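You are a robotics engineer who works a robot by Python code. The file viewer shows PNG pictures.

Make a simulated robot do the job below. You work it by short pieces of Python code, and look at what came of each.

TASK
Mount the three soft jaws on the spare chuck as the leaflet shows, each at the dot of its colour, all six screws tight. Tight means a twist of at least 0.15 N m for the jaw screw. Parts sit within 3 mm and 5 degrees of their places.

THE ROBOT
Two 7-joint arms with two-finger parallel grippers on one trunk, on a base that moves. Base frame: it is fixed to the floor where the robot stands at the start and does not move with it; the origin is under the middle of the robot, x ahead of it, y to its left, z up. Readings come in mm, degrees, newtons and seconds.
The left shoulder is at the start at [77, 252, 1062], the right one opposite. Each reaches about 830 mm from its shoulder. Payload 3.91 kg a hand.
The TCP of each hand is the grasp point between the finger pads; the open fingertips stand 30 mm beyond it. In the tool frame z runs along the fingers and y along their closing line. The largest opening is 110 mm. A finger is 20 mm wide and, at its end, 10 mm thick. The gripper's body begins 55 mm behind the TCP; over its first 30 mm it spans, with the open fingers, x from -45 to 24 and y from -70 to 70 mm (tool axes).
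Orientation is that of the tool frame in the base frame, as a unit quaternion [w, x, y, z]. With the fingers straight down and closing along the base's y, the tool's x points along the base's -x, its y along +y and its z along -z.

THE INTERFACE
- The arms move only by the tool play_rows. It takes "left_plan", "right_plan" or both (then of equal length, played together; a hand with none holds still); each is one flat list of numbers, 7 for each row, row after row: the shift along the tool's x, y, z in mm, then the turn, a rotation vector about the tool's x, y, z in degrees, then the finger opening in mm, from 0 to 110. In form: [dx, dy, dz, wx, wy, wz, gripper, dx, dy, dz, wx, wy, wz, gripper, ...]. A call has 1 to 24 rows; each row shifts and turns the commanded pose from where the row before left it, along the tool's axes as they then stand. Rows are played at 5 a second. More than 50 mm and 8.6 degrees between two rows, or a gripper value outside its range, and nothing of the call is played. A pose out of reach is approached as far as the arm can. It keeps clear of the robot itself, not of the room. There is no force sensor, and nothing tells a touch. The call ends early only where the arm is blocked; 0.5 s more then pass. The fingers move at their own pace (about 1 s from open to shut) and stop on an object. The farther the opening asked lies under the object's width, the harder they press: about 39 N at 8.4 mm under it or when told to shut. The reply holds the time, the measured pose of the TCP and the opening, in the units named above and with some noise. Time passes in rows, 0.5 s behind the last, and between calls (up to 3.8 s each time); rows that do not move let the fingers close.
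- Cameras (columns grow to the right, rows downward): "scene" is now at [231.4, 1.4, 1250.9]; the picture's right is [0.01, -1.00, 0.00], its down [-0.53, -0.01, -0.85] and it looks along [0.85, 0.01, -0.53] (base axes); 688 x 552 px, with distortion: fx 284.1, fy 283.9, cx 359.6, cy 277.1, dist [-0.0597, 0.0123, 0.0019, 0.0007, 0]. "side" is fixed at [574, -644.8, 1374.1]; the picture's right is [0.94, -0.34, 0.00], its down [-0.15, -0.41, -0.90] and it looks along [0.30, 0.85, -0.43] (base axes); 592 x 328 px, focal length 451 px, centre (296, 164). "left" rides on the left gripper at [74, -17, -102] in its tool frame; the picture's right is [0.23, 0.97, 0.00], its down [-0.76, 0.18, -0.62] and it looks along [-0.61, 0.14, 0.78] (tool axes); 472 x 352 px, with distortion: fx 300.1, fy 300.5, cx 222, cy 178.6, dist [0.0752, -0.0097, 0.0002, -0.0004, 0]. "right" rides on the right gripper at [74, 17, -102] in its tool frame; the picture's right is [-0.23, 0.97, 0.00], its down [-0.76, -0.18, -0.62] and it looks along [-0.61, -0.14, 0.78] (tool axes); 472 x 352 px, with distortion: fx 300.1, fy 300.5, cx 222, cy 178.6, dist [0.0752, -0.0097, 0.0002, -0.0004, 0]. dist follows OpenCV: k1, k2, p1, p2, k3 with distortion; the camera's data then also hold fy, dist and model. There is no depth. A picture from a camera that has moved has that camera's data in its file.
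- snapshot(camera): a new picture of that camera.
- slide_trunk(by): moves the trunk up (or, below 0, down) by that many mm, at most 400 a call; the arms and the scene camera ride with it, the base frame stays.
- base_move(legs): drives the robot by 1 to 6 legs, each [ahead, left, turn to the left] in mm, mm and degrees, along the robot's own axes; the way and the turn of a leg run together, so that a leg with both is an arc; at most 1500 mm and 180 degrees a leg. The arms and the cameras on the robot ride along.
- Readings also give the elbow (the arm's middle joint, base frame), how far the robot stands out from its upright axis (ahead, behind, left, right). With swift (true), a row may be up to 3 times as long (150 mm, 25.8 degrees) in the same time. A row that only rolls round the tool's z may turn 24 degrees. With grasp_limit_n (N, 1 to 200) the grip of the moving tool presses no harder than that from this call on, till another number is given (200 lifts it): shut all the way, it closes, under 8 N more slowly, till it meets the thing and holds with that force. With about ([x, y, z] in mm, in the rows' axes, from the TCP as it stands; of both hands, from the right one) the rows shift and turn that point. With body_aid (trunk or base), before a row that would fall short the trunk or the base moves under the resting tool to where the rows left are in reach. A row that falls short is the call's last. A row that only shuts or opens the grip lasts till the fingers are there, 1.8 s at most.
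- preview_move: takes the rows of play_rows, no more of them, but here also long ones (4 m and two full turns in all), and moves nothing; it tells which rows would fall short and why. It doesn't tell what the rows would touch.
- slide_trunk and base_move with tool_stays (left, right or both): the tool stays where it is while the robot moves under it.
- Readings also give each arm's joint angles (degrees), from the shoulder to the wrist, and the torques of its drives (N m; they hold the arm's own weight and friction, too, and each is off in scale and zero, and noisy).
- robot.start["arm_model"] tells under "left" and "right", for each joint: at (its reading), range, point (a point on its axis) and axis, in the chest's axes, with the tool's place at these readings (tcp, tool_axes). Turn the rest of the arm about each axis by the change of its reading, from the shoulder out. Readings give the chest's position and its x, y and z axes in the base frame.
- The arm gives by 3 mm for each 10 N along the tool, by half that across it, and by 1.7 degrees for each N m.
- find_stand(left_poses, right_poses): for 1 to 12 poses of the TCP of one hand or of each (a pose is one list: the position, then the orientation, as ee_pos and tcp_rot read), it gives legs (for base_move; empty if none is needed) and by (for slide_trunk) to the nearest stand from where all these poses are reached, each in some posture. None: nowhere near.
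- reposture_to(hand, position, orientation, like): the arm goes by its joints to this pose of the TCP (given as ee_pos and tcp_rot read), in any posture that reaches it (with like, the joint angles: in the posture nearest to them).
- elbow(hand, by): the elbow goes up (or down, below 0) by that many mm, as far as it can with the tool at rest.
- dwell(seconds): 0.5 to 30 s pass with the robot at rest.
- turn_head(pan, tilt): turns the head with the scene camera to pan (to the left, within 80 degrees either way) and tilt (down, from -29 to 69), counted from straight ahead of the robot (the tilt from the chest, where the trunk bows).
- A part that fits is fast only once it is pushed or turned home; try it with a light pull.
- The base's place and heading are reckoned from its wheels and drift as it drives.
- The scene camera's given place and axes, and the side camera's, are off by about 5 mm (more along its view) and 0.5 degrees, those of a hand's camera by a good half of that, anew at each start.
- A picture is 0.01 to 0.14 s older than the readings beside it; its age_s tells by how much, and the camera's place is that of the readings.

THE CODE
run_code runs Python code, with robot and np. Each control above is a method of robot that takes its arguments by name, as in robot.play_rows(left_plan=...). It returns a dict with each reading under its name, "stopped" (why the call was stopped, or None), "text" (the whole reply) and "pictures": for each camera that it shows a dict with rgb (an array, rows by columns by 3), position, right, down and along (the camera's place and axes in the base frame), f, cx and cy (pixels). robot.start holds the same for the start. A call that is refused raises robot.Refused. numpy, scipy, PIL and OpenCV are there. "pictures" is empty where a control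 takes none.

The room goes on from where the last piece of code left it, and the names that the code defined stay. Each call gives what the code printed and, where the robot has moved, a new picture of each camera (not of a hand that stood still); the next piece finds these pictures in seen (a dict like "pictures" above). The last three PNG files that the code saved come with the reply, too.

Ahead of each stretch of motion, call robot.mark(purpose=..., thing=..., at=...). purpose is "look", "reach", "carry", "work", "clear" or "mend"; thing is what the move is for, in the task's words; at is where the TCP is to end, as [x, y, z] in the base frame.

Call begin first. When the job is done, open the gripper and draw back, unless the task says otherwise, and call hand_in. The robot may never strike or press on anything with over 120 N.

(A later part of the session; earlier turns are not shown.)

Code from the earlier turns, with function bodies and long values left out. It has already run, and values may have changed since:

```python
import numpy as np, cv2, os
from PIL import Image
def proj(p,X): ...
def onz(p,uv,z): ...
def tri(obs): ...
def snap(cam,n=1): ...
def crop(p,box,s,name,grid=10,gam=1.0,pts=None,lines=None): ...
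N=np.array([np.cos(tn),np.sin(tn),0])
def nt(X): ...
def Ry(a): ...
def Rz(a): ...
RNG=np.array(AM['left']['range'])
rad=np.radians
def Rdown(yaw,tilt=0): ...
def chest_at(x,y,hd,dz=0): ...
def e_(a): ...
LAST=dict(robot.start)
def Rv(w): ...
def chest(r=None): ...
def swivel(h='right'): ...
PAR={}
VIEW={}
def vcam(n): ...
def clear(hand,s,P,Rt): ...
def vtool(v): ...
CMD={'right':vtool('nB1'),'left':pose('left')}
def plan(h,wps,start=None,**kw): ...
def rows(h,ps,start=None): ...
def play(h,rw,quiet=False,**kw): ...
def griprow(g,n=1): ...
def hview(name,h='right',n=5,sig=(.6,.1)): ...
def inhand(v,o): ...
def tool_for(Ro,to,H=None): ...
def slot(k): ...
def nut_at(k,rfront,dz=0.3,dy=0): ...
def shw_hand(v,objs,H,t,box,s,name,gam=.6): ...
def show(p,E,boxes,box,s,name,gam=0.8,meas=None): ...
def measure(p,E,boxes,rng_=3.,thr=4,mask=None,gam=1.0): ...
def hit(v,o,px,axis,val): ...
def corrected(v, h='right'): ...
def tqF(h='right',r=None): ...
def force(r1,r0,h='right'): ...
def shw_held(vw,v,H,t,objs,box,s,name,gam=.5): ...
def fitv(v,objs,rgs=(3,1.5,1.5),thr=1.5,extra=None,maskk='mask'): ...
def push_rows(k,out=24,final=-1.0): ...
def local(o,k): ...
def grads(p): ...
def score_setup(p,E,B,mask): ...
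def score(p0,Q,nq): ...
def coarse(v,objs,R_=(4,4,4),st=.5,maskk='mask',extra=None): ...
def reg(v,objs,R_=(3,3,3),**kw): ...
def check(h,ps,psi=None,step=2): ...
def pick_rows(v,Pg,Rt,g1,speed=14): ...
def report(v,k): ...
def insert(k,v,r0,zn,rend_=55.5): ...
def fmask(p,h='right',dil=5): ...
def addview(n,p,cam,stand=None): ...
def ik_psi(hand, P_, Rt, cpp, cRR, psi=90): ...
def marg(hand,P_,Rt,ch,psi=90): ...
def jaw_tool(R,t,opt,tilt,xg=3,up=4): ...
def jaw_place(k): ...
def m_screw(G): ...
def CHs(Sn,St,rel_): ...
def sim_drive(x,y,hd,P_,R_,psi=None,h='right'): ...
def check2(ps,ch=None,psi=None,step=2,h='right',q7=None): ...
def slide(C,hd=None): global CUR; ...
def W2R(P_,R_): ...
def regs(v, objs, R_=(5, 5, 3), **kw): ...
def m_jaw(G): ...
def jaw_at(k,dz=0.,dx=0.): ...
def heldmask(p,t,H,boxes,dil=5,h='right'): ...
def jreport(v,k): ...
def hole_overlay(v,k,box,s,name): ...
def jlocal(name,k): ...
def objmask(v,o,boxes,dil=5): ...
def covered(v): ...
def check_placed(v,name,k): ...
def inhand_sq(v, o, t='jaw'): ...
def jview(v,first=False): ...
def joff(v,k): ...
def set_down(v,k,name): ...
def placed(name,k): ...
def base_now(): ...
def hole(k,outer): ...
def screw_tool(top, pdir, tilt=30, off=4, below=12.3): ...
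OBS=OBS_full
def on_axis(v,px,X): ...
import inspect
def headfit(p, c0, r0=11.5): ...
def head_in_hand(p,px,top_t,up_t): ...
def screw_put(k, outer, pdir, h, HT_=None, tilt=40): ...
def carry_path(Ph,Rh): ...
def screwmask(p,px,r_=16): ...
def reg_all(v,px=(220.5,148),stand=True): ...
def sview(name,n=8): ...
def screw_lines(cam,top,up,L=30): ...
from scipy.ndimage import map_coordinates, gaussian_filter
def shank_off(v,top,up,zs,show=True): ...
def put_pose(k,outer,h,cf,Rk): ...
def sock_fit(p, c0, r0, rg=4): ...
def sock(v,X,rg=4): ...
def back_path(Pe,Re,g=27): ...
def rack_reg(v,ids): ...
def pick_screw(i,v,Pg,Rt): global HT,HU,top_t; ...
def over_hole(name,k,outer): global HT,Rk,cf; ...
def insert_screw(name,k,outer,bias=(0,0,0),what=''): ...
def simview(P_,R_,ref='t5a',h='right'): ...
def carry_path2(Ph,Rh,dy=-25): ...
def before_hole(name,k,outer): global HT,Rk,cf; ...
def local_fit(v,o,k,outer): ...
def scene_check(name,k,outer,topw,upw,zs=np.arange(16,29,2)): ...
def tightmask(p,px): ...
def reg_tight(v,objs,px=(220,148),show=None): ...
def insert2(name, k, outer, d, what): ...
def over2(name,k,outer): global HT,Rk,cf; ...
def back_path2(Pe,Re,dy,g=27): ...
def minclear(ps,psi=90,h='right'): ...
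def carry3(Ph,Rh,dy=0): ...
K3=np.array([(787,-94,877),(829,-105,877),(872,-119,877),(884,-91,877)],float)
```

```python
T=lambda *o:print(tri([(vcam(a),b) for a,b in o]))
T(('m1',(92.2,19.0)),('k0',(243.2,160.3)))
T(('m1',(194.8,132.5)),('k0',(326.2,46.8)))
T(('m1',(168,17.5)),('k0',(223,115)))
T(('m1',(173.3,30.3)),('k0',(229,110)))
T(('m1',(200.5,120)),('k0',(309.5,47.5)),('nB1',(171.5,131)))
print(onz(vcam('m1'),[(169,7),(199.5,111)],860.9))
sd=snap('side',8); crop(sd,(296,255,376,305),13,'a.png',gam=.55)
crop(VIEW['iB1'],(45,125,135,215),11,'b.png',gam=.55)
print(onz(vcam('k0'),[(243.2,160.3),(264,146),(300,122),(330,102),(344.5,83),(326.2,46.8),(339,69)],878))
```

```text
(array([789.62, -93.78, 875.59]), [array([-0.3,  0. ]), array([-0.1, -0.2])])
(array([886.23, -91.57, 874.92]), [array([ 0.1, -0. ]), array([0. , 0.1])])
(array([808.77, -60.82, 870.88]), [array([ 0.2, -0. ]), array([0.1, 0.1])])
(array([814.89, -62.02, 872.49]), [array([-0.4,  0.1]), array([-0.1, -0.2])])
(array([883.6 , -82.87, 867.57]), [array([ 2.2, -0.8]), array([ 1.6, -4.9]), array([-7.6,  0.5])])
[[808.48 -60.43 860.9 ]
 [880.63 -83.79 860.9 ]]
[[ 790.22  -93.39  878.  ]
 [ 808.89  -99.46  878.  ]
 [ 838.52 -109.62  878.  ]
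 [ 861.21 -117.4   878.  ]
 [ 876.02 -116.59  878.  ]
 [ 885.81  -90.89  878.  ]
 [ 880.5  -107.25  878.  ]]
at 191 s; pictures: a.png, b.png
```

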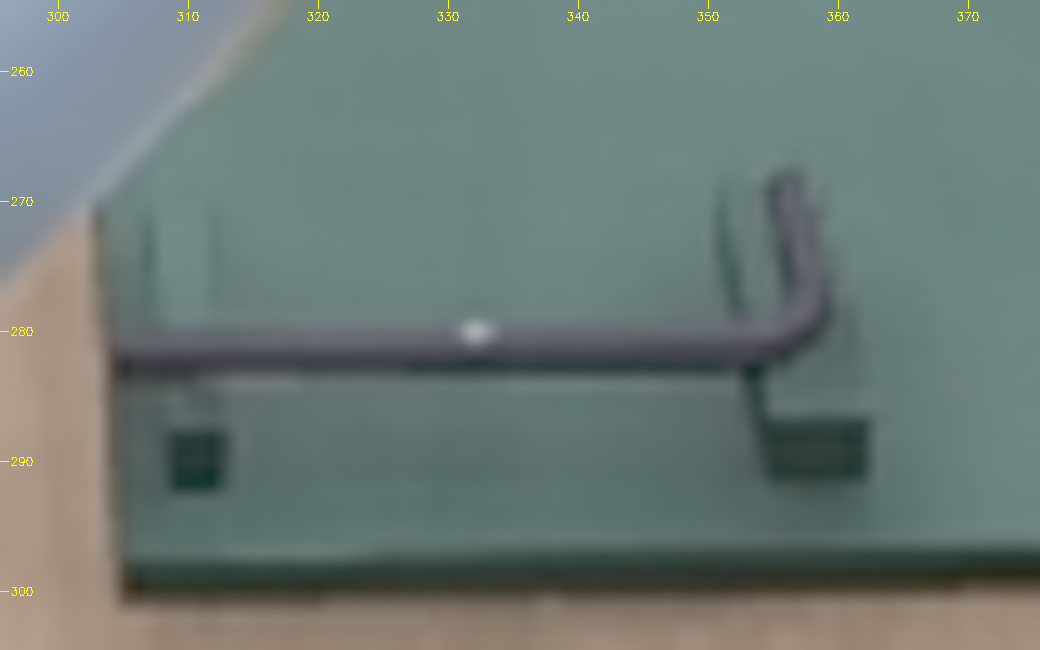

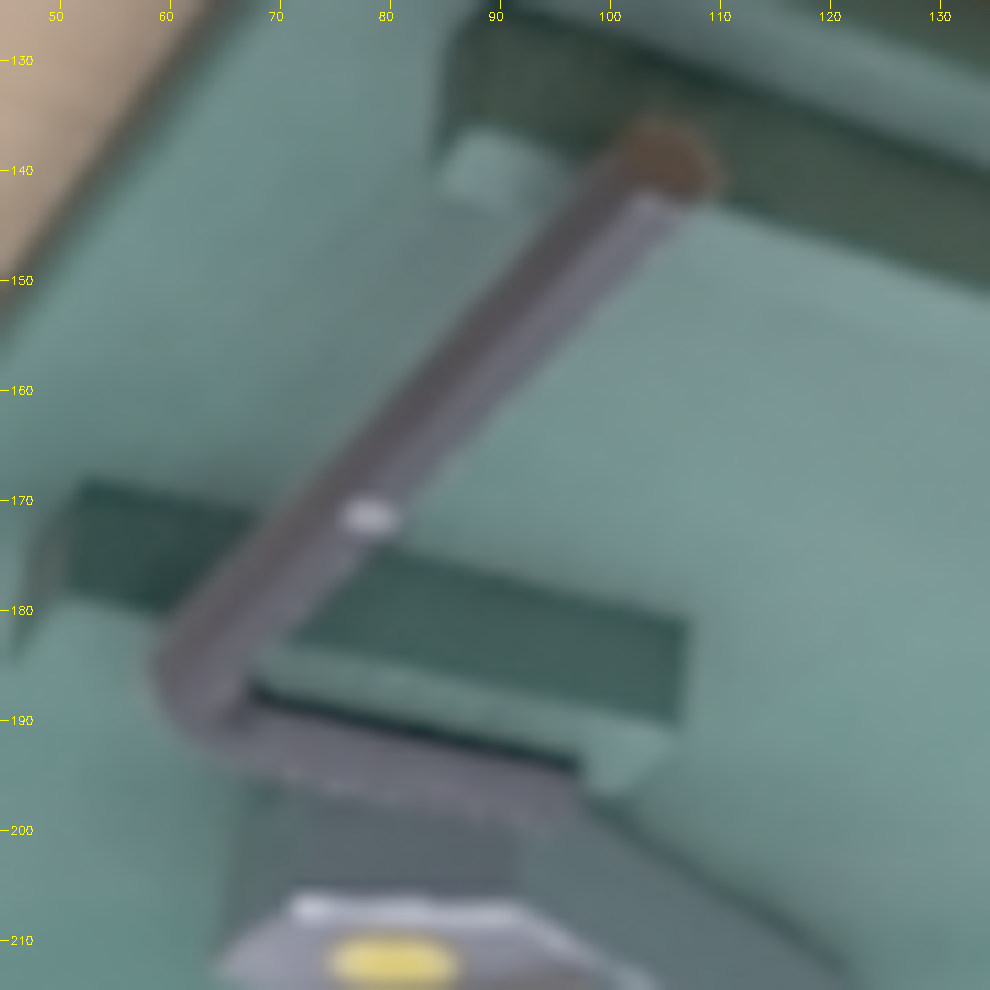

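```python
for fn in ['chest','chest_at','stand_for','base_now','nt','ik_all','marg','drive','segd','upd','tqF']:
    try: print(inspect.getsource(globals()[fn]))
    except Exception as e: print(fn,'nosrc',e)
print(RNG); print(OBS.shape,OBS.min(0),OBS.max(0))
print({k:v for k,v in LAST.items() if k not in('pictures','text')})
print(robot.start['text'][:3000])
```

```text
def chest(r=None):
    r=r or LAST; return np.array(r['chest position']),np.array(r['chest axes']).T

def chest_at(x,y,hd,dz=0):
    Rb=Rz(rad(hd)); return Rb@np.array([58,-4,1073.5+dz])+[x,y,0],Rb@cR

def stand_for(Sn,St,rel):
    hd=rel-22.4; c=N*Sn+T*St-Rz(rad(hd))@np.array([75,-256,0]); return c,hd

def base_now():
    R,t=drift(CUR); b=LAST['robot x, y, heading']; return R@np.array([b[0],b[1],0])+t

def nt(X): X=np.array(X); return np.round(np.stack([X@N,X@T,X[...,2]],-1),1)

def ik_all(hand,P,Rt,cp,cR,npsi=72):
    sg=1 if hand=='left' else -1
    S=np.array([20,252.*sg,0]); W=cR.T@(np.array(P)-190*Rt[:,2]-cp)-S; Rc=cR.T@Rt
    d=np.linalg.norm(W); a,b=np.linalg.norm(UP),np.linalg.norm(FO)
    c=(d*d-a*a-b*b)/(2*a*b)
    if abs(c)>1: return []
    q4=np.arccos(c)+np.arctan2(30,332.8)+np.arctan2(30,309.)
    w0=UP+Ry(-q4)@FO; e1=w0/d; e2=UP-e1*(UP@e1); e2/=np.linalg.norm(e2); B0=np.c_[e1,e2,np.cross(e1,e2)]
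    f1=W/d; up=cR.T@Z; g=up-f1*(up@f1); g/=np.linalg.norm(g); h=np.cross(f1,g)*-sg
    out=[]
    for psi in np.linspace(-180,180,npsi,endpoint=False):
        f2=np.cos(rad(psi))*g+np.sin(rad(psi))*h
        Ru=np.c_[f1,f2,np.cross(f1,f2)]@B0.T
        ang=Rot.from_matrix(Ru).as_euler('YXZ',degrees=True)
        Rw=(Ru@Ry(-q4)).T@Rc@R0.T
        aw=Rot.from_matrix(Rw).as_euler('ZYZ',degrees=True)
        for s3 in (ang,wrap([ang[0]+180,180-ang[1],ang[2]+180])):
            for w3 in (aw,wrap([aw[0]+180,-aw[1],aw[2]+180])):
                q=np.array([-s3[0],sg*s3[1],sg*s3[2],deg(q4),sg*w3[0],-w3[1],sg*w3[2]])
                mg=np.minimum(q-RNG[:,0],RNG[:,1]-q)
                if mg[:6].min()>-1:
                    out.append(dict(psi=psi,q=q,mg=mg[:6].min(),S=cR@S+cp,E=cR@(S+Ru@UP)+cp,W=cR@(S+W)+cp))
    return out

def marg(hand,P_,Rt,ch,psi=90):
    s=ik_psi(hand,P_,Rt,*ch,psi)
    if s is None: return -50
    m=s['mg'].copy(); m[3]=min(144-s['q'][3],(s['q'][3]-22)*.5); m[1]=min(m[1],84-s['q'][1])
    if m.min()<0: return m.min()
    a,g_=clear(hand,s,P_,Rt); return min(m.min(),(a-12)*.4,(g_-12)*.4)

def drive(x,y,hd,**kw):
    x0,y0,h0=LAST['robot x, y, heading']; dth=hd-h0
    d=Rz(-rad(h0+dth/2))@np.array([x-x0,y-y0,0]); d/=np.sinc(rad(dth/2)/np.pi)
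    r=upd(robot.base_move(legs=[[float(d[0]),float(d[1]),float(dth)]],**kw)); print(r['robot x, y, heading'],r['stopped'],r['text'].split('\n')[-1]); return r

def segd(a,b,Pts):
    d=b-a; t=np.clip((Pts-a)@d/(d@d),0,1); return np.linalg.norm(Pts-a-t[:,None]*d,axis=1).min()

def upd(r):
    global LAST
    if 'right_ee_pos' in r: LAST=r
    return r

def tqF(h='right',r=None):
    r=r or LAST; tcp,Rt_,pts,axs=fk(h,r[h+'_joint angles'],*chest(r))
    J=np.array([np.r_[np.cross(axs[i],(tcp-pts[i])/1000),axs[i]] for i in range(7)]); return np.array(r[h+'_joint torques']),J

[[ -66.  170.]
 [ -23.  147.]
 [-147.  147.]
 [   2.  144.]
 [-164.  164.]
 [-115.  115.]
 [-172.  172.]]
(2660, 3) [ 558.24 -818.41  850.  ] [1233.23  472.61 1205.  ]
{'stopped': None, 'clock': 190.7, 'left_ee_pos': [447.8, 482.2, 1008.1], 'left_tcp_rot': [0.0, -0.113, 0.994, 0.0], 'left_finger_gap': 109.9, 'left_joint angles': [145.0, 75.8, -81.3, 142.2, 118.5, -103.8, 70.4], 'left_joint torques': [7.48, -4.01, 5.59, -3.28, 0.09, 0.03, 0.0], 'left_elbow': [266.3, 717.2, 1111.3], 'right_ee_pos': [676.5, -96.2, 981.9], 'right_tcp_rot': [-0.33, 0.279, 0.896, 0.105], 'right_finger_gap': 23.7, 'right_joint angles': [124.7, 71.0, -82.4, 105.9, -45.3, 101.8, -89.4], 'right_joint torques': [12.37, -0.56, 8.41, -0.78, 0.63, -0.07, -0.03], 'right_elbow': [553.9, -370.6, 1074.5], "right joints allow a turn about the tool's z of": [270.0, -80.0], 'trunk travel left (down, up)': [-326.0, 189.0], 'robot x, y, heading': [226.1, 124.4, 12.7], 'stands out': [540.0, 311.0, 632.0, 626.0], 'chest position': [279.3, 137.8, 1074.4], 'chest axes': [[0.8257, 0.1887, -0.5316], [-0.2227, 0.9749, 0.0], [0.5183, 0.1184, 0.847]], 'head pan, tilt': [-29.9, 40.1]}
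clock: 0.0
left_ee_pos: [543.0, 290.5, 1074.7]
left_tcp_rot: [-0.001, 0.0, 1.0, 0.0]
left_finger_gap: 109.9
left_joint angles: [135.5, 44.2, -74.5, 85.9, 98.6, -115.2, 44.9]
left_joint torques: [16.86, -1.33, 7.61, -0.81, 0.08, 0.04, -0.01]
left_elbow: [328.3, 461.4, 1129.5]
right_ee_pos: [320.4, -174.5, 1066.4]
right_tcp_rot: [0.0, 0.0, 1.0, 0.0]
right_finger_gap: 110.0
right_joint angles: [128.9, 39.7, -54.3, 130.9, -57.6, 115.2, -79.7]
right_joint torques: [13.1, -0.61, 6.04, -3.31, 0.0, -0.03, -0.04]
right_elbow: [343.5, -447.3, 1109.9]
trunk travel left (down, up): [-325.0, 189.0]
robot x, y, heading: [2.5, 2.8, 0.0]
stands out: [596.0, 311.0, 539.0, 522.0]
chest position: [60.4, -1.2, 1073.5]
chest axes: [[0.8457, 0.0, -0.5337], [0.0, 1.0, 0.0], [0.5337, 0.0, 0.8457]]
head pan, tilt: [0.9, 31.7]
at 191 s; pictures: none, as the robot has not moved
```

```python
KA=-18.7; ka=e_(KA); ks=e_(KA+90); KT=np.array([789.6,-93.7,875.2]); KL=90.8
RK0=np.c_[ka,ks,[0,0,1]]      # key frame: along (tip to bend), short arm, up; origin at the tip
TH=30
R1k=np.c_[[np.cos(rad(TH)),0,np.sin(rad(TH))],[0,-1,0],[np.sin(rad(TH)),0,-np.cos(rad(TH))]]
P1k=np.array([27,0,-10.5])-R1k@[-10,0,30]
R2k=np.c_[[0,-1,0],[0,0,1],[-1,0,0]]; P2k=np.array([KL,0,0])
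Pk1,Rk1=KT+RK0@P1k,RK0@R1k; print(Pk1,np.linalg.det(R1k),np.linalg.det(R2k))
HOLES=[(k,o) for k in range(3) for o in (0,1)]
def stand_c(n_,t_,rel): c=N*n_+T_*t_; return c,rel-22.4
T_=e_(90-22.4); T=T_
res=[]
for rel in (15,20,25,30,35):
  for t_ in range(-140,41,20):
    c,hd=stand_c(160,t_,rel); ch=chest_at(c[0],c[1],hd); m=[]; cl=[]; j6=[]; dd=[]
    for k,o in HOLES:
        P_=hole(k,o)+[0,0,88]; R_=Rdown(0); s=ik_psi('left',P_,R_,*ch,85)
        if s is None: m.append(-50); continue
        m.append(s['mg'][:6].min()); cl.append(clear('left',s,P_,R_)[0]); j6.append(s['q'][5]); dd.append(np.linalg.norm(s['W']-s['S']))
    s=ik_psi('right',Pk1,Rk1,*ch,85)
    if s is None or min(m)<-20: continue
    print(rel,t_,np.round(c[:2]),'L marg',round(min(m)),'clr',round(min(cl)),'J6',np.round([min(j6),max(j6)]),'d',np.round([min(dd),max(dd)]),'R d',round(np.linalg.norm(s['W']-s['S'])),np.round(s['q']).astype(int),np.round(clear('right',s,Pk1,Rk1)))
print(nt(base_now()))
```

```text
[ 809.17 -100.32  895.68] 1.0 1.0
15 -60 [ 125. -116.] L marg 15 clr 48 J6 [-100.  -98.] d [406. 528.] R d 634 [ 123  -21  -94   32 -113   76   68] [60. 42.]
15 -40 [133. -98.] L marg 15 clr 45 J6 [-100.  -98.] d [411. 534.] R d 618 [ 124  -15  -94   44 -114   78   73] [60. 42.]
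15 -20 [140. -79.] L marg 15 clr 43 J6 [-100.  -98.] d [417. 541.] R d 603 [ 124   -9  -94   52 -115   79   76] [60. 42.]
15 0 [148. -61.] L marg 14 clr 41 J6 [-101.  -98.] d [424. 549.] R d 588 [ 124   -5  -94   59 -115   80   78] [60. 42.]
15 20 [156. -42.] L marg 14 clr 39 J6 [-101.  -98.] d [431. 557.] R d 573 [ 125   -1  -94   65 -116   81   80] [60. 42.]
15 40 [163. -24.] L marg 14 clr 37 J6 [-101.  -99.] d [440. 566.] R d 559 [ 125    3  -94   71 -116   81   81] [60. 42.]
20 -100 [ 110. -153.] L marg 15 clr 56 J6 [-100.  -98.] d [419. 538.] R d 644 [ 123  -27  -95   16 -112   74   63] [60. 42.]
20 -80 [ 117. -135.] L marg 15 clr 53 J6 [-100.  -98.] d [422. 543.] R d 628 [ 124  -16  -94   37 -114   78   72] [60. 42.]
20 -60 [ 125. -116.] L marg 15 clr 51 J6 [-100.  -98.] d [426. 548.] R d 612 [ 124  -10  -94   47 -115   80   76] [60. 42.]
20 -40 [133. -98.] L marg 14 clr 49 J6 [-101.  -98.] d [431. 554.] R d 596 [ 124   -5  -94   55 -115   81   79] [60. 42.]
20 -20 [140. -79.] L marg 14 clr 47 J6 [-101.  -99.] d [437. 561.] R d 581 [ 125    0  -94   62 -116   82   81] [60. 42.]
20 0 [148. -61.] L marg 13 clr 45 J6 [-101.  -99.] d [443. 569.] R d 565 [ 125    4  -95   68 -116   82   83] [60. 42.]
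20 20 [156. -42.] L marg 10 clr 43 J6 [-101.  -99.] d [450. 577.] R d 551 [ 125    8  -95   73 -116   83   84] [60. 42.]
20 40 [163. -24.] L marg 6 clr 41 J6 [-101.  -99.] d [458. 585.] R d 536 [ 125   12  -95   78 -116   83   85] [60. 42.]
25 -120 [ 102. -172.] L marg 14 clr 62 J6 [-101.  -99.] d [438. 554.] R d 638 [ 123  -18  -95   27 -113   77   70] [60. 42.]
25 -100 [ 110. -153.] L marg 14 clr 60 J6 [-101.  -99.] d [440. 558.] R d 622 [ 124  -10  -95   41 -114   80   76] [60. 42.]
25 -80 [ 117. -135.] L marg 14 clr 57 J6 [-101.  -99.] d [442. 563.] R d 605 [ 124   -5  -95   51 -115   81   80] [60. 42.]
25 -60 [ 125. -116.] L marg 14 clr 55 J6 [-101.  -99.] d [446. 568.] R d 589 [ 124    0  -95   59 -116   82   82] [60. 42.]
25 -40 [133. -98.] L marg 12 clr 53 J6 [-101.  -99.] d [450. 574.] R d 573 [ 125    4  -95   65 -116   83   84] [60. 42.]
25 -20 [140. -79.] L marg 9 clr 51 J6 [-101.  -99.] d [456. 580.] R d 558 [ 125    9  -95   71 -116   84   86] [60. 42.]
25 0 [148. -61.] L marg 6 clr 49 J6 [-101.  -99.] d [462. 587.] R d 543 [ 125   12  -95   76 -116   84   87] [60. 42.]
25 20 [156. -42.] L marg 2 clr 47 J6 [-102.  -99.] d [469. 595.] R d 528 [ 125   16  -95   81 -117   85   88] [60. 42.]
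25 40 [163. -24.] L marg -1 clr 46 J6 [-102.  -99.] d [476. 604.] R d 513 [ 125   20  -95   85 -117   85   89] [60. 42.]
30 -140 [  95. -190.] L marg 14 clr 68 J6 [-101.  -99.] d [458. 571.] R d 632 [ 123  -12  -95   33 -114   79   74] [60. 42.]
30 -120 [ 102. -172.] L marg 14 clr 66 J6 [-101.  -99.] d [458. 574.] R d 615 [ 124   -5  -95   45 -115   81   79] [60. 42.]
30 -100 [ 110. -153.] L marg 13 clr 64 J6 [-101.  -99.] d [460. 578.] R d 599 [ 124    0  -95   54 -115   83   83] [60. 42.]
30 -80 [ 117. -135.] L marg 11 clr 61 J6 [-101.  -99.] d [462. 582.] R d 582 [ 125    5  -95   62 -116   84   85] [60. 42.]
30 -60 [ 125. -116.] L marg 8 clr 59 J6 [-101.  -99.] d [465. 587.] R d 566 [ 125    9  -95   68 -116   85   87] [60. 42.]
30 -40 [133. -98.] L marg 5 clr 57 J6 [-102.  -99.] d [470. 593.] R d 550 [ 125   13  -95   74 -116   85   89] [60. 42.]
30 -20 [140. -79.] L marg 1 clr 55 J6 [-102.  -99.] d [474. 599.] R d 535 [ 125   17  -95   79 -116   86   90] [60. 42.]
30 0 [148. -61.] L marg -2 clr 54 J6 [-102.  -99.] d [480. 606.] R d 519 [ 125   21  -95   83 -117   86   91] [60. 42.]
30 20 [156. -42.] L marg -6 clr 52 J6 [-102.  -99.] d [487. 613.] R d 504 [ 126   24  -95   88 -117   87   92] [60. 42.]
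30 40 [163. -24.] L marg -10 clr 51 J6 [-102.  -99.] d [494. 621.] R d 490 [ 126   28  -96   92 -117   87   92] [60. 42.]
35 -140 [  95. -190.] L marg 11 clr 72 J6 [-101.  -99.] d [478. 592.] R d 609 [ 124    1  -95   49 -115   83   82] [60. 42.]
35 -120 [ 102. -172.] L marg 8 clr 70 J6 [-102.  -99.] d [478. 594.] R d 592 [ 124    5  -95   57 -116   84   85] [60. 42.]
35 -100 [ 110. -153.] L marg 5 clr 68 J6 [-102.  -99.] d [480. 597.] R d 576 [ 125   10  -95   64 -116   85   88] [60. 42.]
35 -80 [ 117. -135.] L marg 3 clr 66 J6 [-102.  -99.] d [482. 601.] R d 559 [ 125   14  -95   70 -116   86   89] [60. 42.]
35 -60 [ 125. -116.] L marg 0 clr 64 J6 [-102.  -99.] d [484. 606.] R d 543 [ 125   18  -95   76 -116   87   91] [60. 42.]
35 -40 [133. -98.] L marg -3 clr 62 J6 [-102.  -99.] d [488. 611.] R d 527 [ 125   22  -95   81 -117   87   92] [60. 42.]
35 -20 [140. -79.] L marg -7 clr 61 J6 [-102.  -99.] d [493. 617.] R d 511 [ 126   25  -95   86 -117   88   93] [60. 42.]
35 0 [148. -61.] L marg -11 clr 59 J6 [-102. -100.] d [498. 623.] R d 496 [ 126   29  -96   90 -117   88   94] [60. 42.]
35 20 [156. -42.] L marg -15 clr 58 J6 [-103. -100.] d [504. 630.] R d 481 [ 126   32  -96   94 -117   88   95] [60. 42.]
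35 40 [163. -24.] L marg -20 clr 56 J6 [-103. -100.] d [510. 638.] R d 466 [ 126   36  -96   98 -117   88   95] [60. 42.]
[159.4 200.9   0. ]
at 191 s; pictures: none, as the robot has not moved
```

```python
KC,KHD=stand_c(160,-30,20); chK=chest_at(KC[0],KC[1],KHD); RbK=Rz(rad(KHD)); print(KC,KHD)
def ho_poses(pos,yaw,pit,roll):
    # key frame in the robot's frame: 'along' points left, turned by yaw, raised by pit; roll about it
    Rk_=Rz(rad(90+yaw))@Ry(rad(-pit))@Rv([roll,0,0]); Rw=RbK@Rk_; o=KC+RbK@np.array(pos,float)-Rw@[55,0,0]
    return (o+Rw@P1k,Rw@R1k),(o+Rw@P2k,Rw@R2k),(o,Rw)
def armscore(h,P_,R_):
    ms=[];qs=[]
    for psi in (80,95):
        s=ik_psi(h,P_,R_,*chK,psi)
        if s is None: return -99,None
        m=s['mg'].copy(); m[1]=min(m[1],82-s['q'][1]); m[5]=min(m[5],abs(s['q'][5])-15); ms.append(m.min()); qs.append(s['q'])
    return min(ms),qs[0]
res=[]
for F in (430,480,530):
  for Lf in (-60,0,60):
    for z in (1060,1120):
      for yaw in (-45,-30,-15,0,15):
        for pit in (0,15,30,45):
          for roll in range(-105,106,15):
            a,b,_=ho_poses((F,Lf,z),yaw,pit,roll); m1,q1=armscore('right',*a)
            if m1<8: continue
            m2,q2=armscore('left',*b)
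            if m2<8: continue
            res.append((min(m1,m2),F,Lf,z,yaw,pit,roll,q1,q2))
res.sort(key=lambda r:-r[0]); print(len(res))
for r_ in res[:25]: print(round(r_[0]),r_[1:7],np.round(r_[7]).astype(int),np.round(r_[8]).astype(int))
Pp,Rp=CMD['left']; print(ik_psi('left',Pp,Rp,*chest(),swivel('left'))['q'],swivel('left'))
for k,o in HOLES: print(k,o,np.round(ik_psi('left',hole(k,o)+[0,0,88],Rdown(KHD),*chK,88)['q']))
```

```text
[136.5  -88.71   0.  ] -2.3999999999999986
665
26 (530, -60, 1060, 0, 45, 0) [ 139   50 -106  100   -7   42  -81] [ 144   25  -94   88  132  -56 -123]
26 (530, -60, 1060, 0, 45, 15) [ 135   44 -104   88   -4   61  -77] [ 144   25  -94   88  132  -56 -108]
26 (530, -60, 1060, 0, 45, 30) [ 131   36 -102   74    0   78  -72] [144  25 -94  88 132 -56 -93]
25 (530, -60, 1060, 15, 45, -15) [ 138   49 -106   98   -5   45  -94] [ 145   27  -93   98  115  -50 -111]
25 (530, -60, 1060, 15, 45, 0) [ 135   42 -104   85   -5   63  -87] [145  27 -93  98 115 -50 -96]
25 (530, -60, 1060, 15, 45, 15) [ 132   34 -102   71   -3   82  -81] [145  27 -93  98 115 -50 -81]
24 (480, -60, 1060, 0, 45, 15) [ 138   50 -106  101   -4   54  -76] [146  29 -93 100 128 -52 -99]
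24 (480, -60, 1060, 0, 45, 30) [ 134   43 -104   90    0   70  -71] [146  29 -93 100 128 -52 -84]
24 (480, -60, 1060, 0, 45, 45) [ 130   36 -102   78    3   86  -66] [146  29 -93 100 128 -52 -69]
24 (430, -60, 1060, -15, 45, 45) [ 134   52 -106  106    5   59  -67] [146  29 -93 101 138 -57 -84]
24 (430, -60, 1060, -15, 45, 60) [ 129   45 -104   97   10   73  -63] [146  29 -93 101 138 -57 -69]
24 (430, -60, 1060, -15, 45, 75) [ 124   39 -103   89   14   86  -59] [146  29 -93 101 138 -57 -54]
24 (430, -60, 1060, -15, 45, 30) [ 141   57 -109  116    0   44  -69] [146  29 -93 101 138 -57 -99]
23 (480, -60, 1060, 15, 45, -15) [ 141   55 -108  110   -5   39  -93] [ 147   30  -91  108  110  -49 -100]
23 (480, -60, 1060, 15, 45, 0) [ 138   48 -105   99   -5   57  -86] [147  30 -91 108 110 -49 -85]
23 (480, -60, 1060, 15, 45, 15) [ 135   41 -103   87   -3   74  -80] [147  30 -91 108 110 -49 -70]
23 (480, -60, 1060, 15, 45, 30) [ 131   33 -102   74   -1   90  -74] [147  30 -91 108 110 -49 -55]
23 (530, 0, 1060, 0, 45, 15) [ 134   37 -102   87   -4   54  -75] [ 147   33  -98   92  137  -58 -113]
23 (530, 0, 1060, 0, 45, 30) [ 131   29 -101   73    0   73  -71] [147  33 -98  92 137 -58 -98]
23 (530, 0, 1060, 0, 45, 45) [ 127   20 -101   58    4   91  -65] [147  33 -98  92 137 -58 -83]
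23 (430, -60, 1060, 0, 45, 15) [ 141   55 -108  113   -4   48  -75] [147  32 -91 111 124 -50 -89]
23 (430, -60, 1060, 0, 45, 30) [ 136   49 -105  103    0   63  -71] [147  32 -91 111 124 -50 -74]
23 (430, -60, 1060, 0, 45, 45) [ 131   42 -104   93    3   78  -67] [147  32 -91 111 124 -50 -59]
23 (430, -60, 1060, 0, 45, 60) [ 127   35 -103   84    8   91  -61] [147  32 -91 111 124 -50 -44]
23 (480, -60, 1060, -15, 45, 30) [ 137   52 -107  104    0   50  -69] [ 144   25  -94   90  141  -62 -106]
[ 147.69   76.2   -83.94  142.15  118.85 -103.5    69.77] 97.5
0 0 [ 138.   13.  -79.  101.  108. -101.   91.]
0 1 [ 138.   15.  -78.  106.  110. -101.   95.]
1 0 [ 138.   -1.  -80.   76.  103. -102.   80.]
1 1 [ 138.   -5.  -80.   71.  102. -102.   79.]
2 0 [ 138.   12.  -83.   83.  104. -102.   73.]
2 1 [ 138.   13.  -84.   81.  104. -102.   70.]
at 191 s; pictures: none, as the robot has not moved
```

```python
P0,R0c=CMD['right']
Pe,Re=W2R(Pk1+[0,0,28],Rk1)
wps=[(P0+[0,0,16],R0c,24,25),(P0+[35,-15,36],Rz(rad(-20))@R0c,26),(np.array([790,-125,985.]),Rdown(60+180,-35),28),(Pe+[0,-5,14],Rz(rad(6))@Re,28),(Pe,Re,28,15)]
ps=plan('right',wps,blend=14); print(len(ps)); check2(ps,step=1,psi=90)
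for psi in (70,80,100): print(psi,minclear(ps,psi))
o=nt(OBS); m=(o[:,1]>250)&(o[:,1]<300)&(o[:,0]<900); print(np.unique(np.round(o[m]/10)*10,axis=0)[::3])
```

```text
23
[677. -95. 992.] [ 141   71 -101  106  -41   99  -92] [103.  71.] 
[ 686.  -99. 1003.] [ 145   72 -103  104  -40   98  -90] [98. 79.] 
[ 699. -104. 1011.] [ 149   73 -107  103  -40   95  -86] [90. 91.] 
[ 713. -110. 1017.] [ 153   74 -111  101  -40   92  -81] [ 84. 103.] 
[ 722. -112. 1013.] [ 156   75 -113  102  -41   88  -76] [ 81. 107.] 
[ 732. -114. 1009.] [ 158   77 -116  103  -44   83  -70] [ 80. 106.] 
[ 742. -115. 1005.] [ 161   78 -119  105  -46   79  -63] [ 79. 102.] 
[ 751. -117. 1001.] [ 164   79 -122  106  -49   75  -56] [ 80. 100.] 
[ 761. -119.  997.] [ 166   80 -125  108  -53   71  -48] [ 82. 101.] 
[ 771. -121.  993.] [ 168   80 -127  109  -58   67  -39] [ 86. 104.] 
[ 780. -123.  989.] [ 168   81 -127  111  -63   64  -30] [ 89. 109.] 
[ 789. -125.  985.] [ 167   81 -126  112  -69   62  -20] [ 94. 116.] 
[ 792. -123.  980.] [ 165   81 -124  115  -76   61   -8] [101. 128.] 
[ 795. -121.  975.] [ 162   81 -121  117  -83   61    5] [108. 126.] 
[ 797. -118.  969.] [ 156   80 -116  120  -90   62   17] [114. 117.] 
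[ 799. -116.  964.] [ 150   79 -110  121  -96   64   29] [120. 110.] 
[ 802. -114.  959.] [ 145   78 -105  122 -102   68   40] [124. 105.] 
[ 804. -112.  954.] [ 140   76 -100  123 -106   72   51] [107.  89.] 
[ 807. -110.  949.] [ 136   73  -97  123 -110   77   61] [91. 73.] 
[ 809. -108.  943.] [ 133   70  -94  122 -112   82   70] [76. 58.] 
[ 811. -105.  938.] [ 130   67  -93  121 -114   86   79] [62. 44.] 
[ 812. -102.  928.] [ 128   65  -92  121 -116   89   84] [53. 35.] 
[ 812. -100.  924.] [ 127   65  -91  120 -117   90   87] [50. 32.] 
70 [50.42 32.42]
80 [50.42 32.42]
100 [50.42 32.42]
[[ 480.  290.  850.]
 [ 490.  300.  860.]
 [ 500.  300.  870.]
 [ 510.  290.  900.]
 [ 520.  290.  900.]
 [ 520.  300.  900.]
 [ 530.  290.  920.]
 [ 530.  300.  920.]
 [ 540.  290.  950.]
 [ 550.  290.  970.]
 [ 560.  280.  980.]
 [ 560.  300.  990.]
 [ 570.  300. 1000.]
 [ 580.  280. 1020.]
 [ 580.  290. 1030.]
 [ 590.  280. 1040.]
 [ 590.  290. 1040.]
 [ 600.  280. 1060.]
 [ 610.  280. 1070.]
 [ 610.  290. 1080.]
 [ 620.  290. 1090.]
 [ 630.  280. 1120.]]
at 191 s; pictures: none, as the robot has not moved
```

```python
print(nt(onz(vcam('t1a'),[(372,148),(430,2),(470,100),(310,2),(470,122)],852)))
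crop(VIEW['t1a'],(290,0,472,170),5,'a.png'); crop(sd,(140,50,320,280),4,'b.png')
print(nt(Pk1),nt(Pk1-190*Rk1[:,2]))
```

```text
[[673.1 282.5 852. ]
 [578.3 367.7 852. ]
 [666.  363.8 852. ]
 [532.2 283.6 852. ]
 [682.6 357.  852. ]]
[786.3 215.6 895.7] [ 691.5  209.5 1060.2]
at 191 s; pictures: a.png, b.png
```

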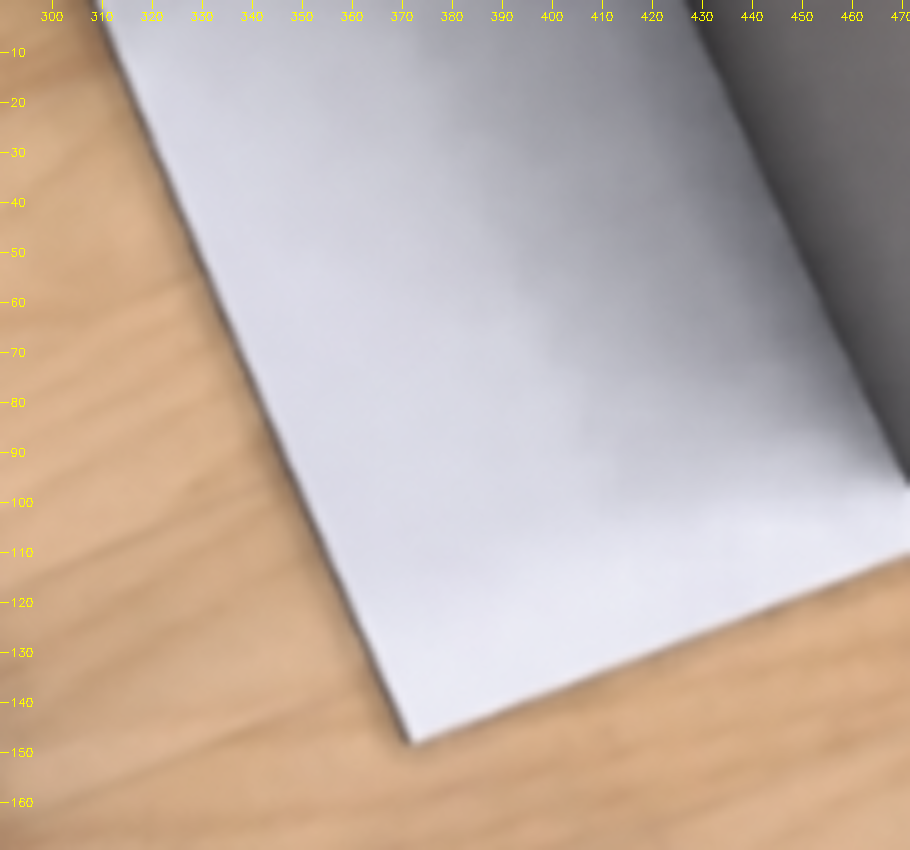

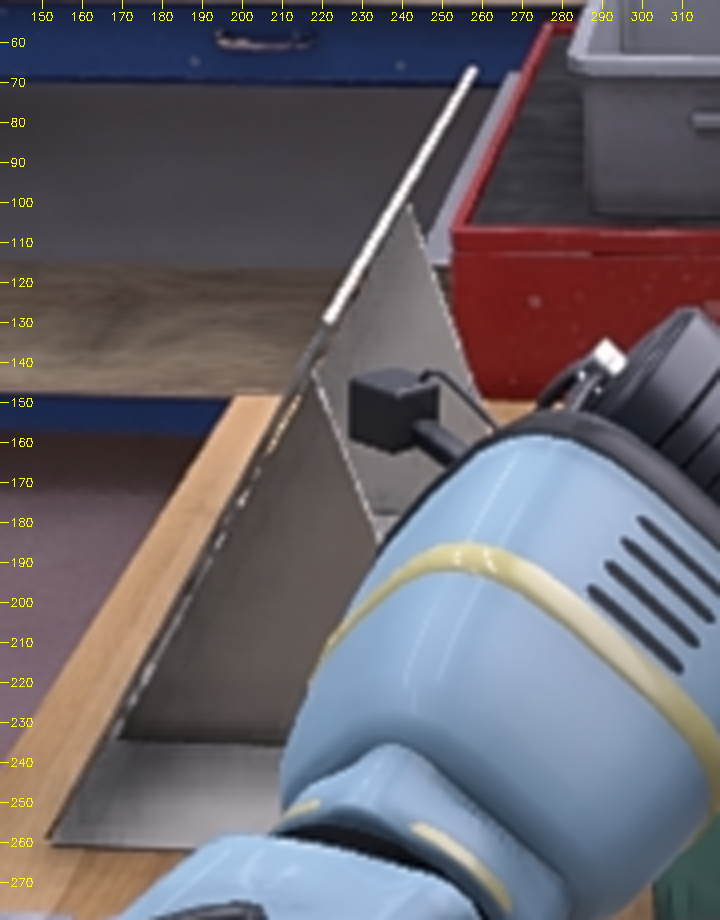

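```python
robot.mark(purpose='reach',thing='hex key',at=[float(x) for x in W2R(Pk1,Rk1)[0]])
r=play('right',rows('right',ps))
v='ka'; p=hview(v)
def key_lines(cam,o,Rw,L=KL,S=33.1,rb=9.5,w=3.4):
    th=np.linspace(0,np.pi/2,8); out=[]
    for d in (-w,w):
        pts=[(0,d,0)]+[(L-rb+(rb-d)*np.sin(a),rb-(rb-d)*np.cos(a),0) for a in th]+[(L-d,S,0)]
        out.append(proj(cam,np.array(pts)@Rw.T+o))
    return out+[np.array([out[0][0],out[1][0]]),np.array([out[0][-1],out[1][-1]])]
crop(p,(120,0,340,240),4.4,'a.png',gam=.6,lines=key_lines(vcam(v),KT,RK0))
```

```text
t=195.8 right P=[ 811.9 -100.2  925.4] z=[ 0.48 -0.16 -0.86] x=[ 0.82 -0.27  0.5 ] gap=28.4 q=[128.7, 64.4, -92.8, 120.5, -116.2, 89.6, 87.1] tq=[13.24, -0.46, 8.41, -0.41, -0.55, -0.07, -0.09] elbow=[580.1, -343.6, 1080.1] chest=[280.1, 138.9, 1074.5] stopped=None
   cmd [ 811.6  -100.19  923.68] read-cmd [ 0.3  -0.01  1.72] [-0.05 -0.29  0.4 ]
ka cam-cmd [0.73 1.29 1.01] [-0.01 -0.33  0.26] read-cmd [ 0.3  -0.01  1.72]
at 196 s; pictures: scene, right, side, a.png
```

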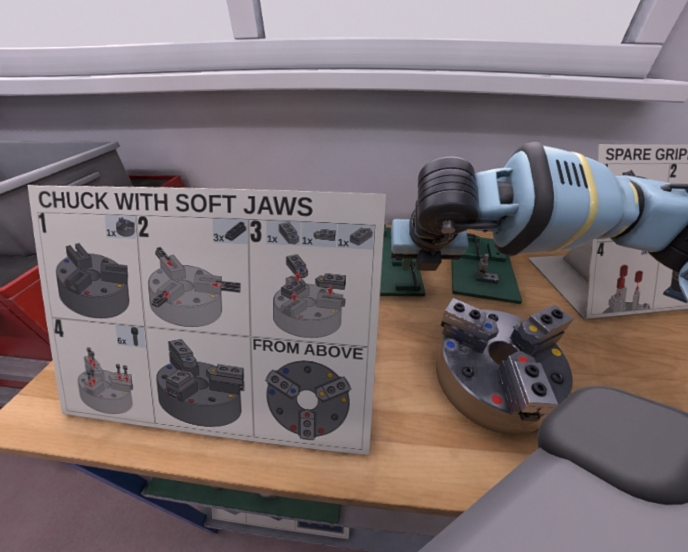

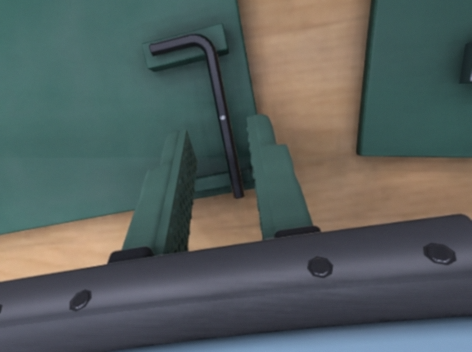

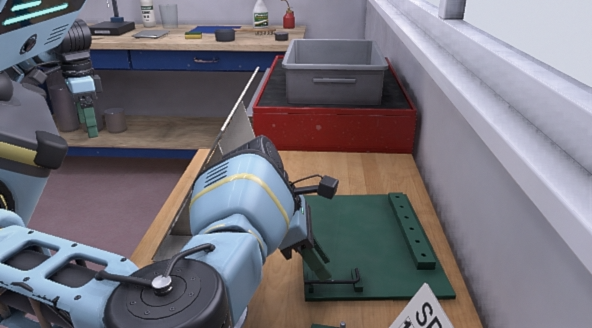

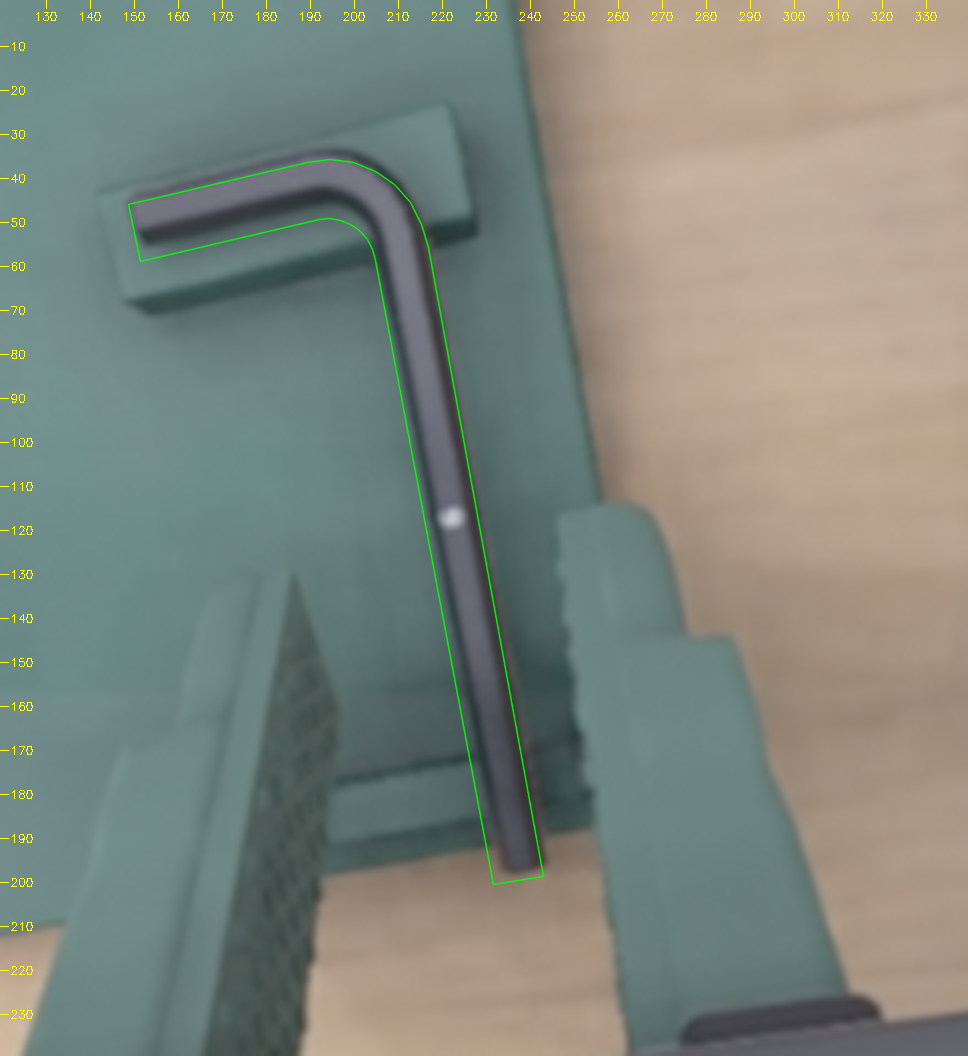

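```python
def key_center(cam,p,o,Rw,segs,hw=6):
    # for stations along the key, the two edges across it, from the colour difference to the background
    im=p['f32']; out=[]
    for (a,s,da,ds) in segs:
        t=np.arange(-hw,hw+.01,.1); X=o+(np.array([a,s,0])+t[:,None]*np.array([da,ds,0]))@Rw.T; q=proj(cam,X)
        c=np.stack([map_coordinates(im[...,k],[q[:,1],q[:,0]],order=1) for k in range(3)],1); c=np.log(c+4)
        f=(c[:,0]+c[:,2])/2-c[:,1]; f=gaussian_filter(f,3); d=np.gradient(f)
        out.append((a,s,t[np.argmax(np.where(t<0,d,-9))],t[np.argmin(np.where(t>0,d,9))]))
    return np.array(out)
cam=vcam(v)
o=key_center(cam,p,KT,RK0,[(a,0,0,1) for a in range(10,80,6)]+[(KL,s,1,0) for s in range(13,31,4)]); print(np.c_[o,(o[:,2]+o[:,3])/2,o[:,3]-o[:,2]])
print((onz(cam,[(238.3,197.3),(151.2,49.3),(222.2,117.2)],KT[2])-KT)@RK0)
print(vtool(v)[0]-CMD['right'][0])
print('rests',(onz(cam,[(141.5,43.5),(221.5,23),(227,49),(148,68),(196,178),(251,167.5),(195,190.5),(253,179.5)],872.2)-KT)@RK0)
```

```text
[[10.    0.   -5.1   1.6  -1.75  6.7 ]
 [16.    0.   -5.    1.4  -1.8   6.4 ]
 [22.    0.   -3.5   1.3  -1.1   4.8 ]
 [28.    0.   -4.8   1.7  -1.55  6.5 ]
 [34.    0.   -3.8   1.7  -1.05  5.5 ]
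 [40.    0.   -3.3   1.7  -0.8   5.  ]
 [46.    0.   -3.2   1.9  -0.65  5.1 ]
 [52.    0.   -3.2   1.9  -0.65  5.1 ]
 [58.    0.   -3.    2.   -0.5   5.  ]
 [64.    0.   -2.9   2.1  -0.4   5.  ]
 [70.    0.   -2.9   2.2  -0.35  5.1 ]
 [76.    0.   -2.8   2.3  -0.25  5.1 ]
 [90.8  13.   -1.1   4.6   1.75  5.7 ]
 [90.8  17.   -1.3   4.4   1.55  5.7 ]
 [90.8  21.   -1.3   4.3   1.5   5.6 ]
 [90.8  25.   -1.4   4.3   1.45  5.7 ]
 [90.8  29.   -1.3   4.4   1.55  5.7 ]]
[[ 1.27 -0.83  0.  ]
 [92.26 32.1   0.  ]
 [48.57 -0.12  0.  ]]
[-2.08  0.29  0.91]
rests [[ 97.32  37.74  -3.  ]
 [ 97.88  -8.81  -3.  ]
 [ 84.33  -9.34  -3.  ]
 [ 83.91  37.16  -3.  ]
 [ 16.56  22.55  -3.  ]
 [ 17.04 -11.14  -3.  ]
 [  9.14  24.7   -3.  ]
 [  9.81 -11.06  -3.  ]]
at 196 s; pictures: none, as the robot has not moved
```

```python
KT=KT+1.35*ka-.85*ks; KT[2]=874.8; KA+=.45; ka=e_(KA); ks=e_(KA+90); RK0=np.c_[ka,ks,[0,0,1]]; KL=90.9
Pk1,Rk1=KT+RK0@P1k,RK0@R1k
print(corrected(v)(Pk1,Rk1)[0]-CMD['right'][0])
r0=LAST
r=play('right',pick_rows(v,Pk1,Rk1,20)); print('F',force(r,r0))
KEYCMD=CMD['right']
v='kb'; p=hview(v)
crop(p,(110,0,300,230),4.6,'a.png',gam=.6,lines=key_lines(vcam(v),KT,RK0,w=2.85))
sd=snap('side',8); crop(sd,(296,240,376,305),13,'b.png',gam=.55)
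```

```text
[  0.71  -1.51 -29.31]
t=197.6 right P=[ 812.1 -100.8  896.1] z=[ 0.47 -0.16 -0.87] x=[ 0.82 -0.27  0.5 ] gap=5.8 q=[125.2, 64.6, -93.9, 120.2, -119.3, 86.9, 88.0] tq=[13.41, -0.52, 8.63, -0.35, -0.52, -0.03, -0.02] elbow=[581.5, -345.7, 1068.2] chest=[280.1, 138.9, 1074.5] stopped=None
   cmd [ 812.31 -101.7   894.37] read-cmd [-0.21  0.9   1.73] [ 0.07 -0.05  0.1 ]
F [-0.28  0.09  0.54]
kb cam-cmd [1.41 0.66 1.  ] [ 0.02 -0.11  0.08] read-cmd [-0.21  0.9   1.73]
at 198 s; pictures: scene, right, side, a.png, b.png
```

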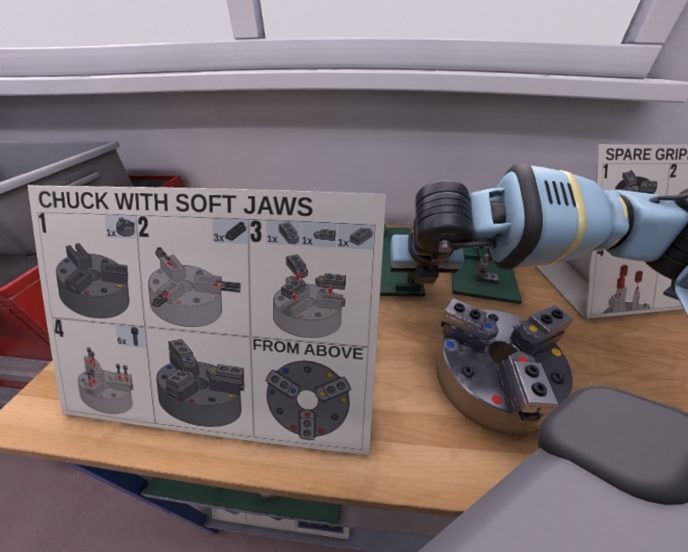

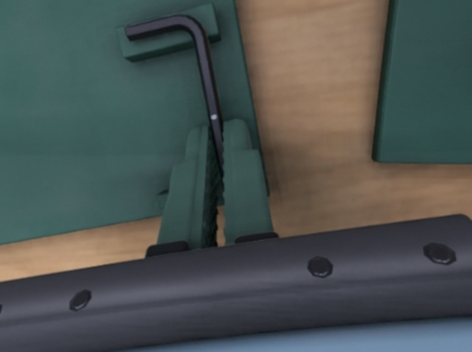

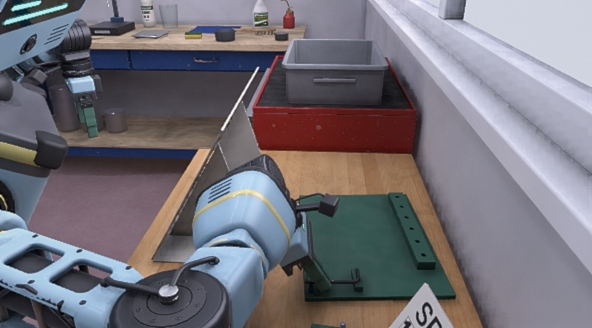

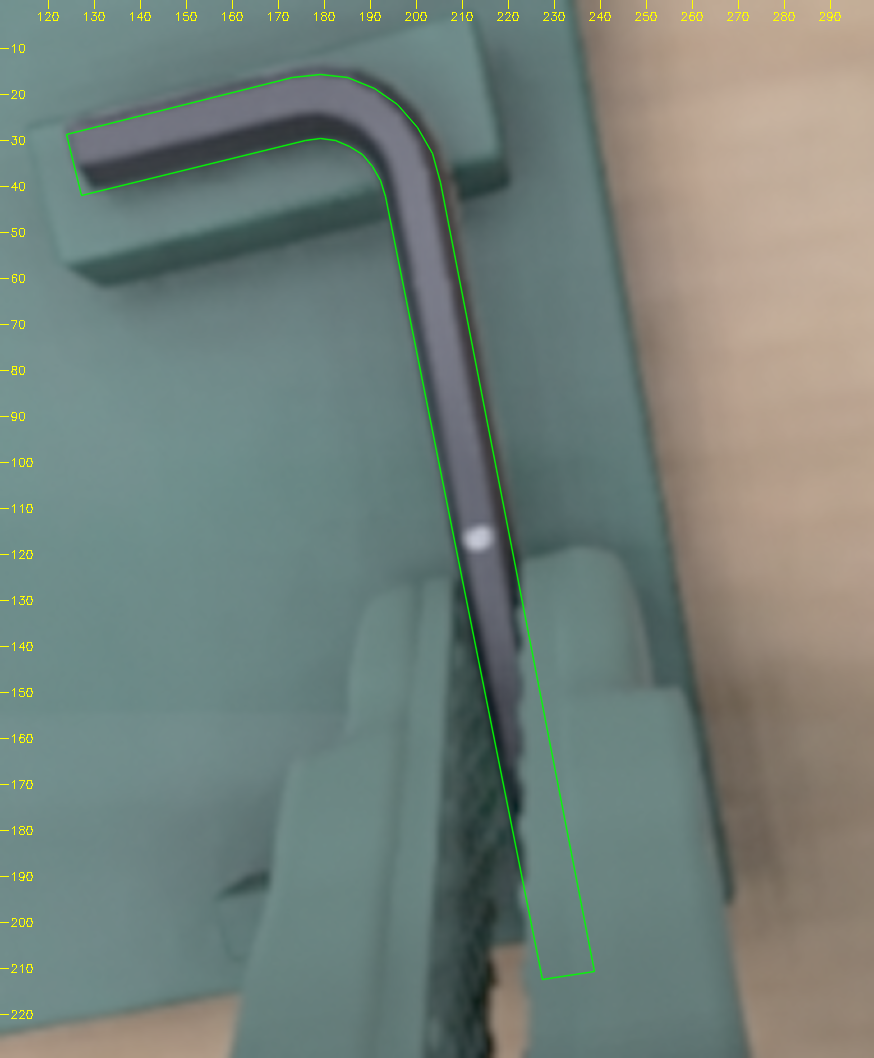

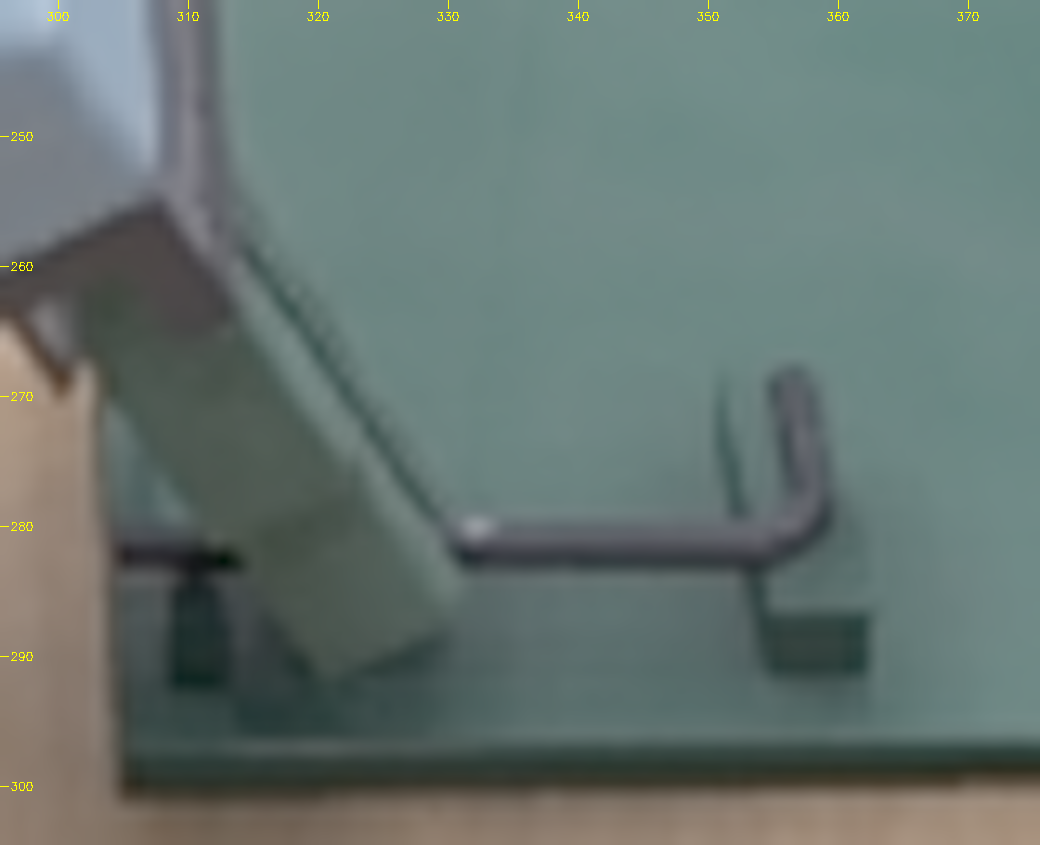

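```python
print([(n,VIEW[n].get('stand'),np.round(VIEW[n]['along'],2).tolist()) for n in VIEW if VIEW[n].get('cam')=='scene'])
p0=robot.start['pictures']
th=np.linspace(0,2*np.pi,60); foot=np.c_[KC[0]+320*np.cos(th),KC[1]+320*np.sin(th),0*th]
def drawfoot(p,cam=None):
    cam=cam or p; ok=((foot-cam['position'])@cam['along'])>.35*np.linalg.norm(foot-cam['position'],axis=1); im=p['rgb'].copy()
    if ok.any():
        for q in proj(cam,foot[ok]): cv2.circle(im,(int(q[0]),int(q[1])),2,(0,255,0),-1)
    return im
Image.fromarray(drawfoot(p0['scene'])).resize((1032,828)).save('a.png')
Image.fromarray(np.hstack([drawfoot(p0['right']),drawfoot(VIEW['t4p'],vcam('t4p'))])).save('b.png')
Image.fromarray(drawfoot(VIEW['D0'],vcam('D0'))).resize((1032,828)).save('c.png')
```

```text
[('S0', 's0', [0.85, 0.01, -0.53]), ('S2', 's0', [0.54, 0.0, -0.84]), ('S4', 's1', [0.61, -0.46, -0.64]), ('S5', 's1', [0.61, -0.46, -0.64]), ('S8', 's3', [0.73, -0.23, -0.64]), ('T1', 's6', [0.73, -0.22, -0.64]), ('Tt5a', 's6', [0.73, -0.22, -0.64]), ('Tt4a', 's6', [0.73, -0.22, -0.64]), ('Tt3a', 's7', [0.73, -0.22, -0.64]), ('Tt2a', 's7', [0.73, -0.22, -0.64]), ('Tt1a', 's7', [0.73, -0.22, -0.64])]
at 198 s; pictures: a.png, b.png, c.png
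```

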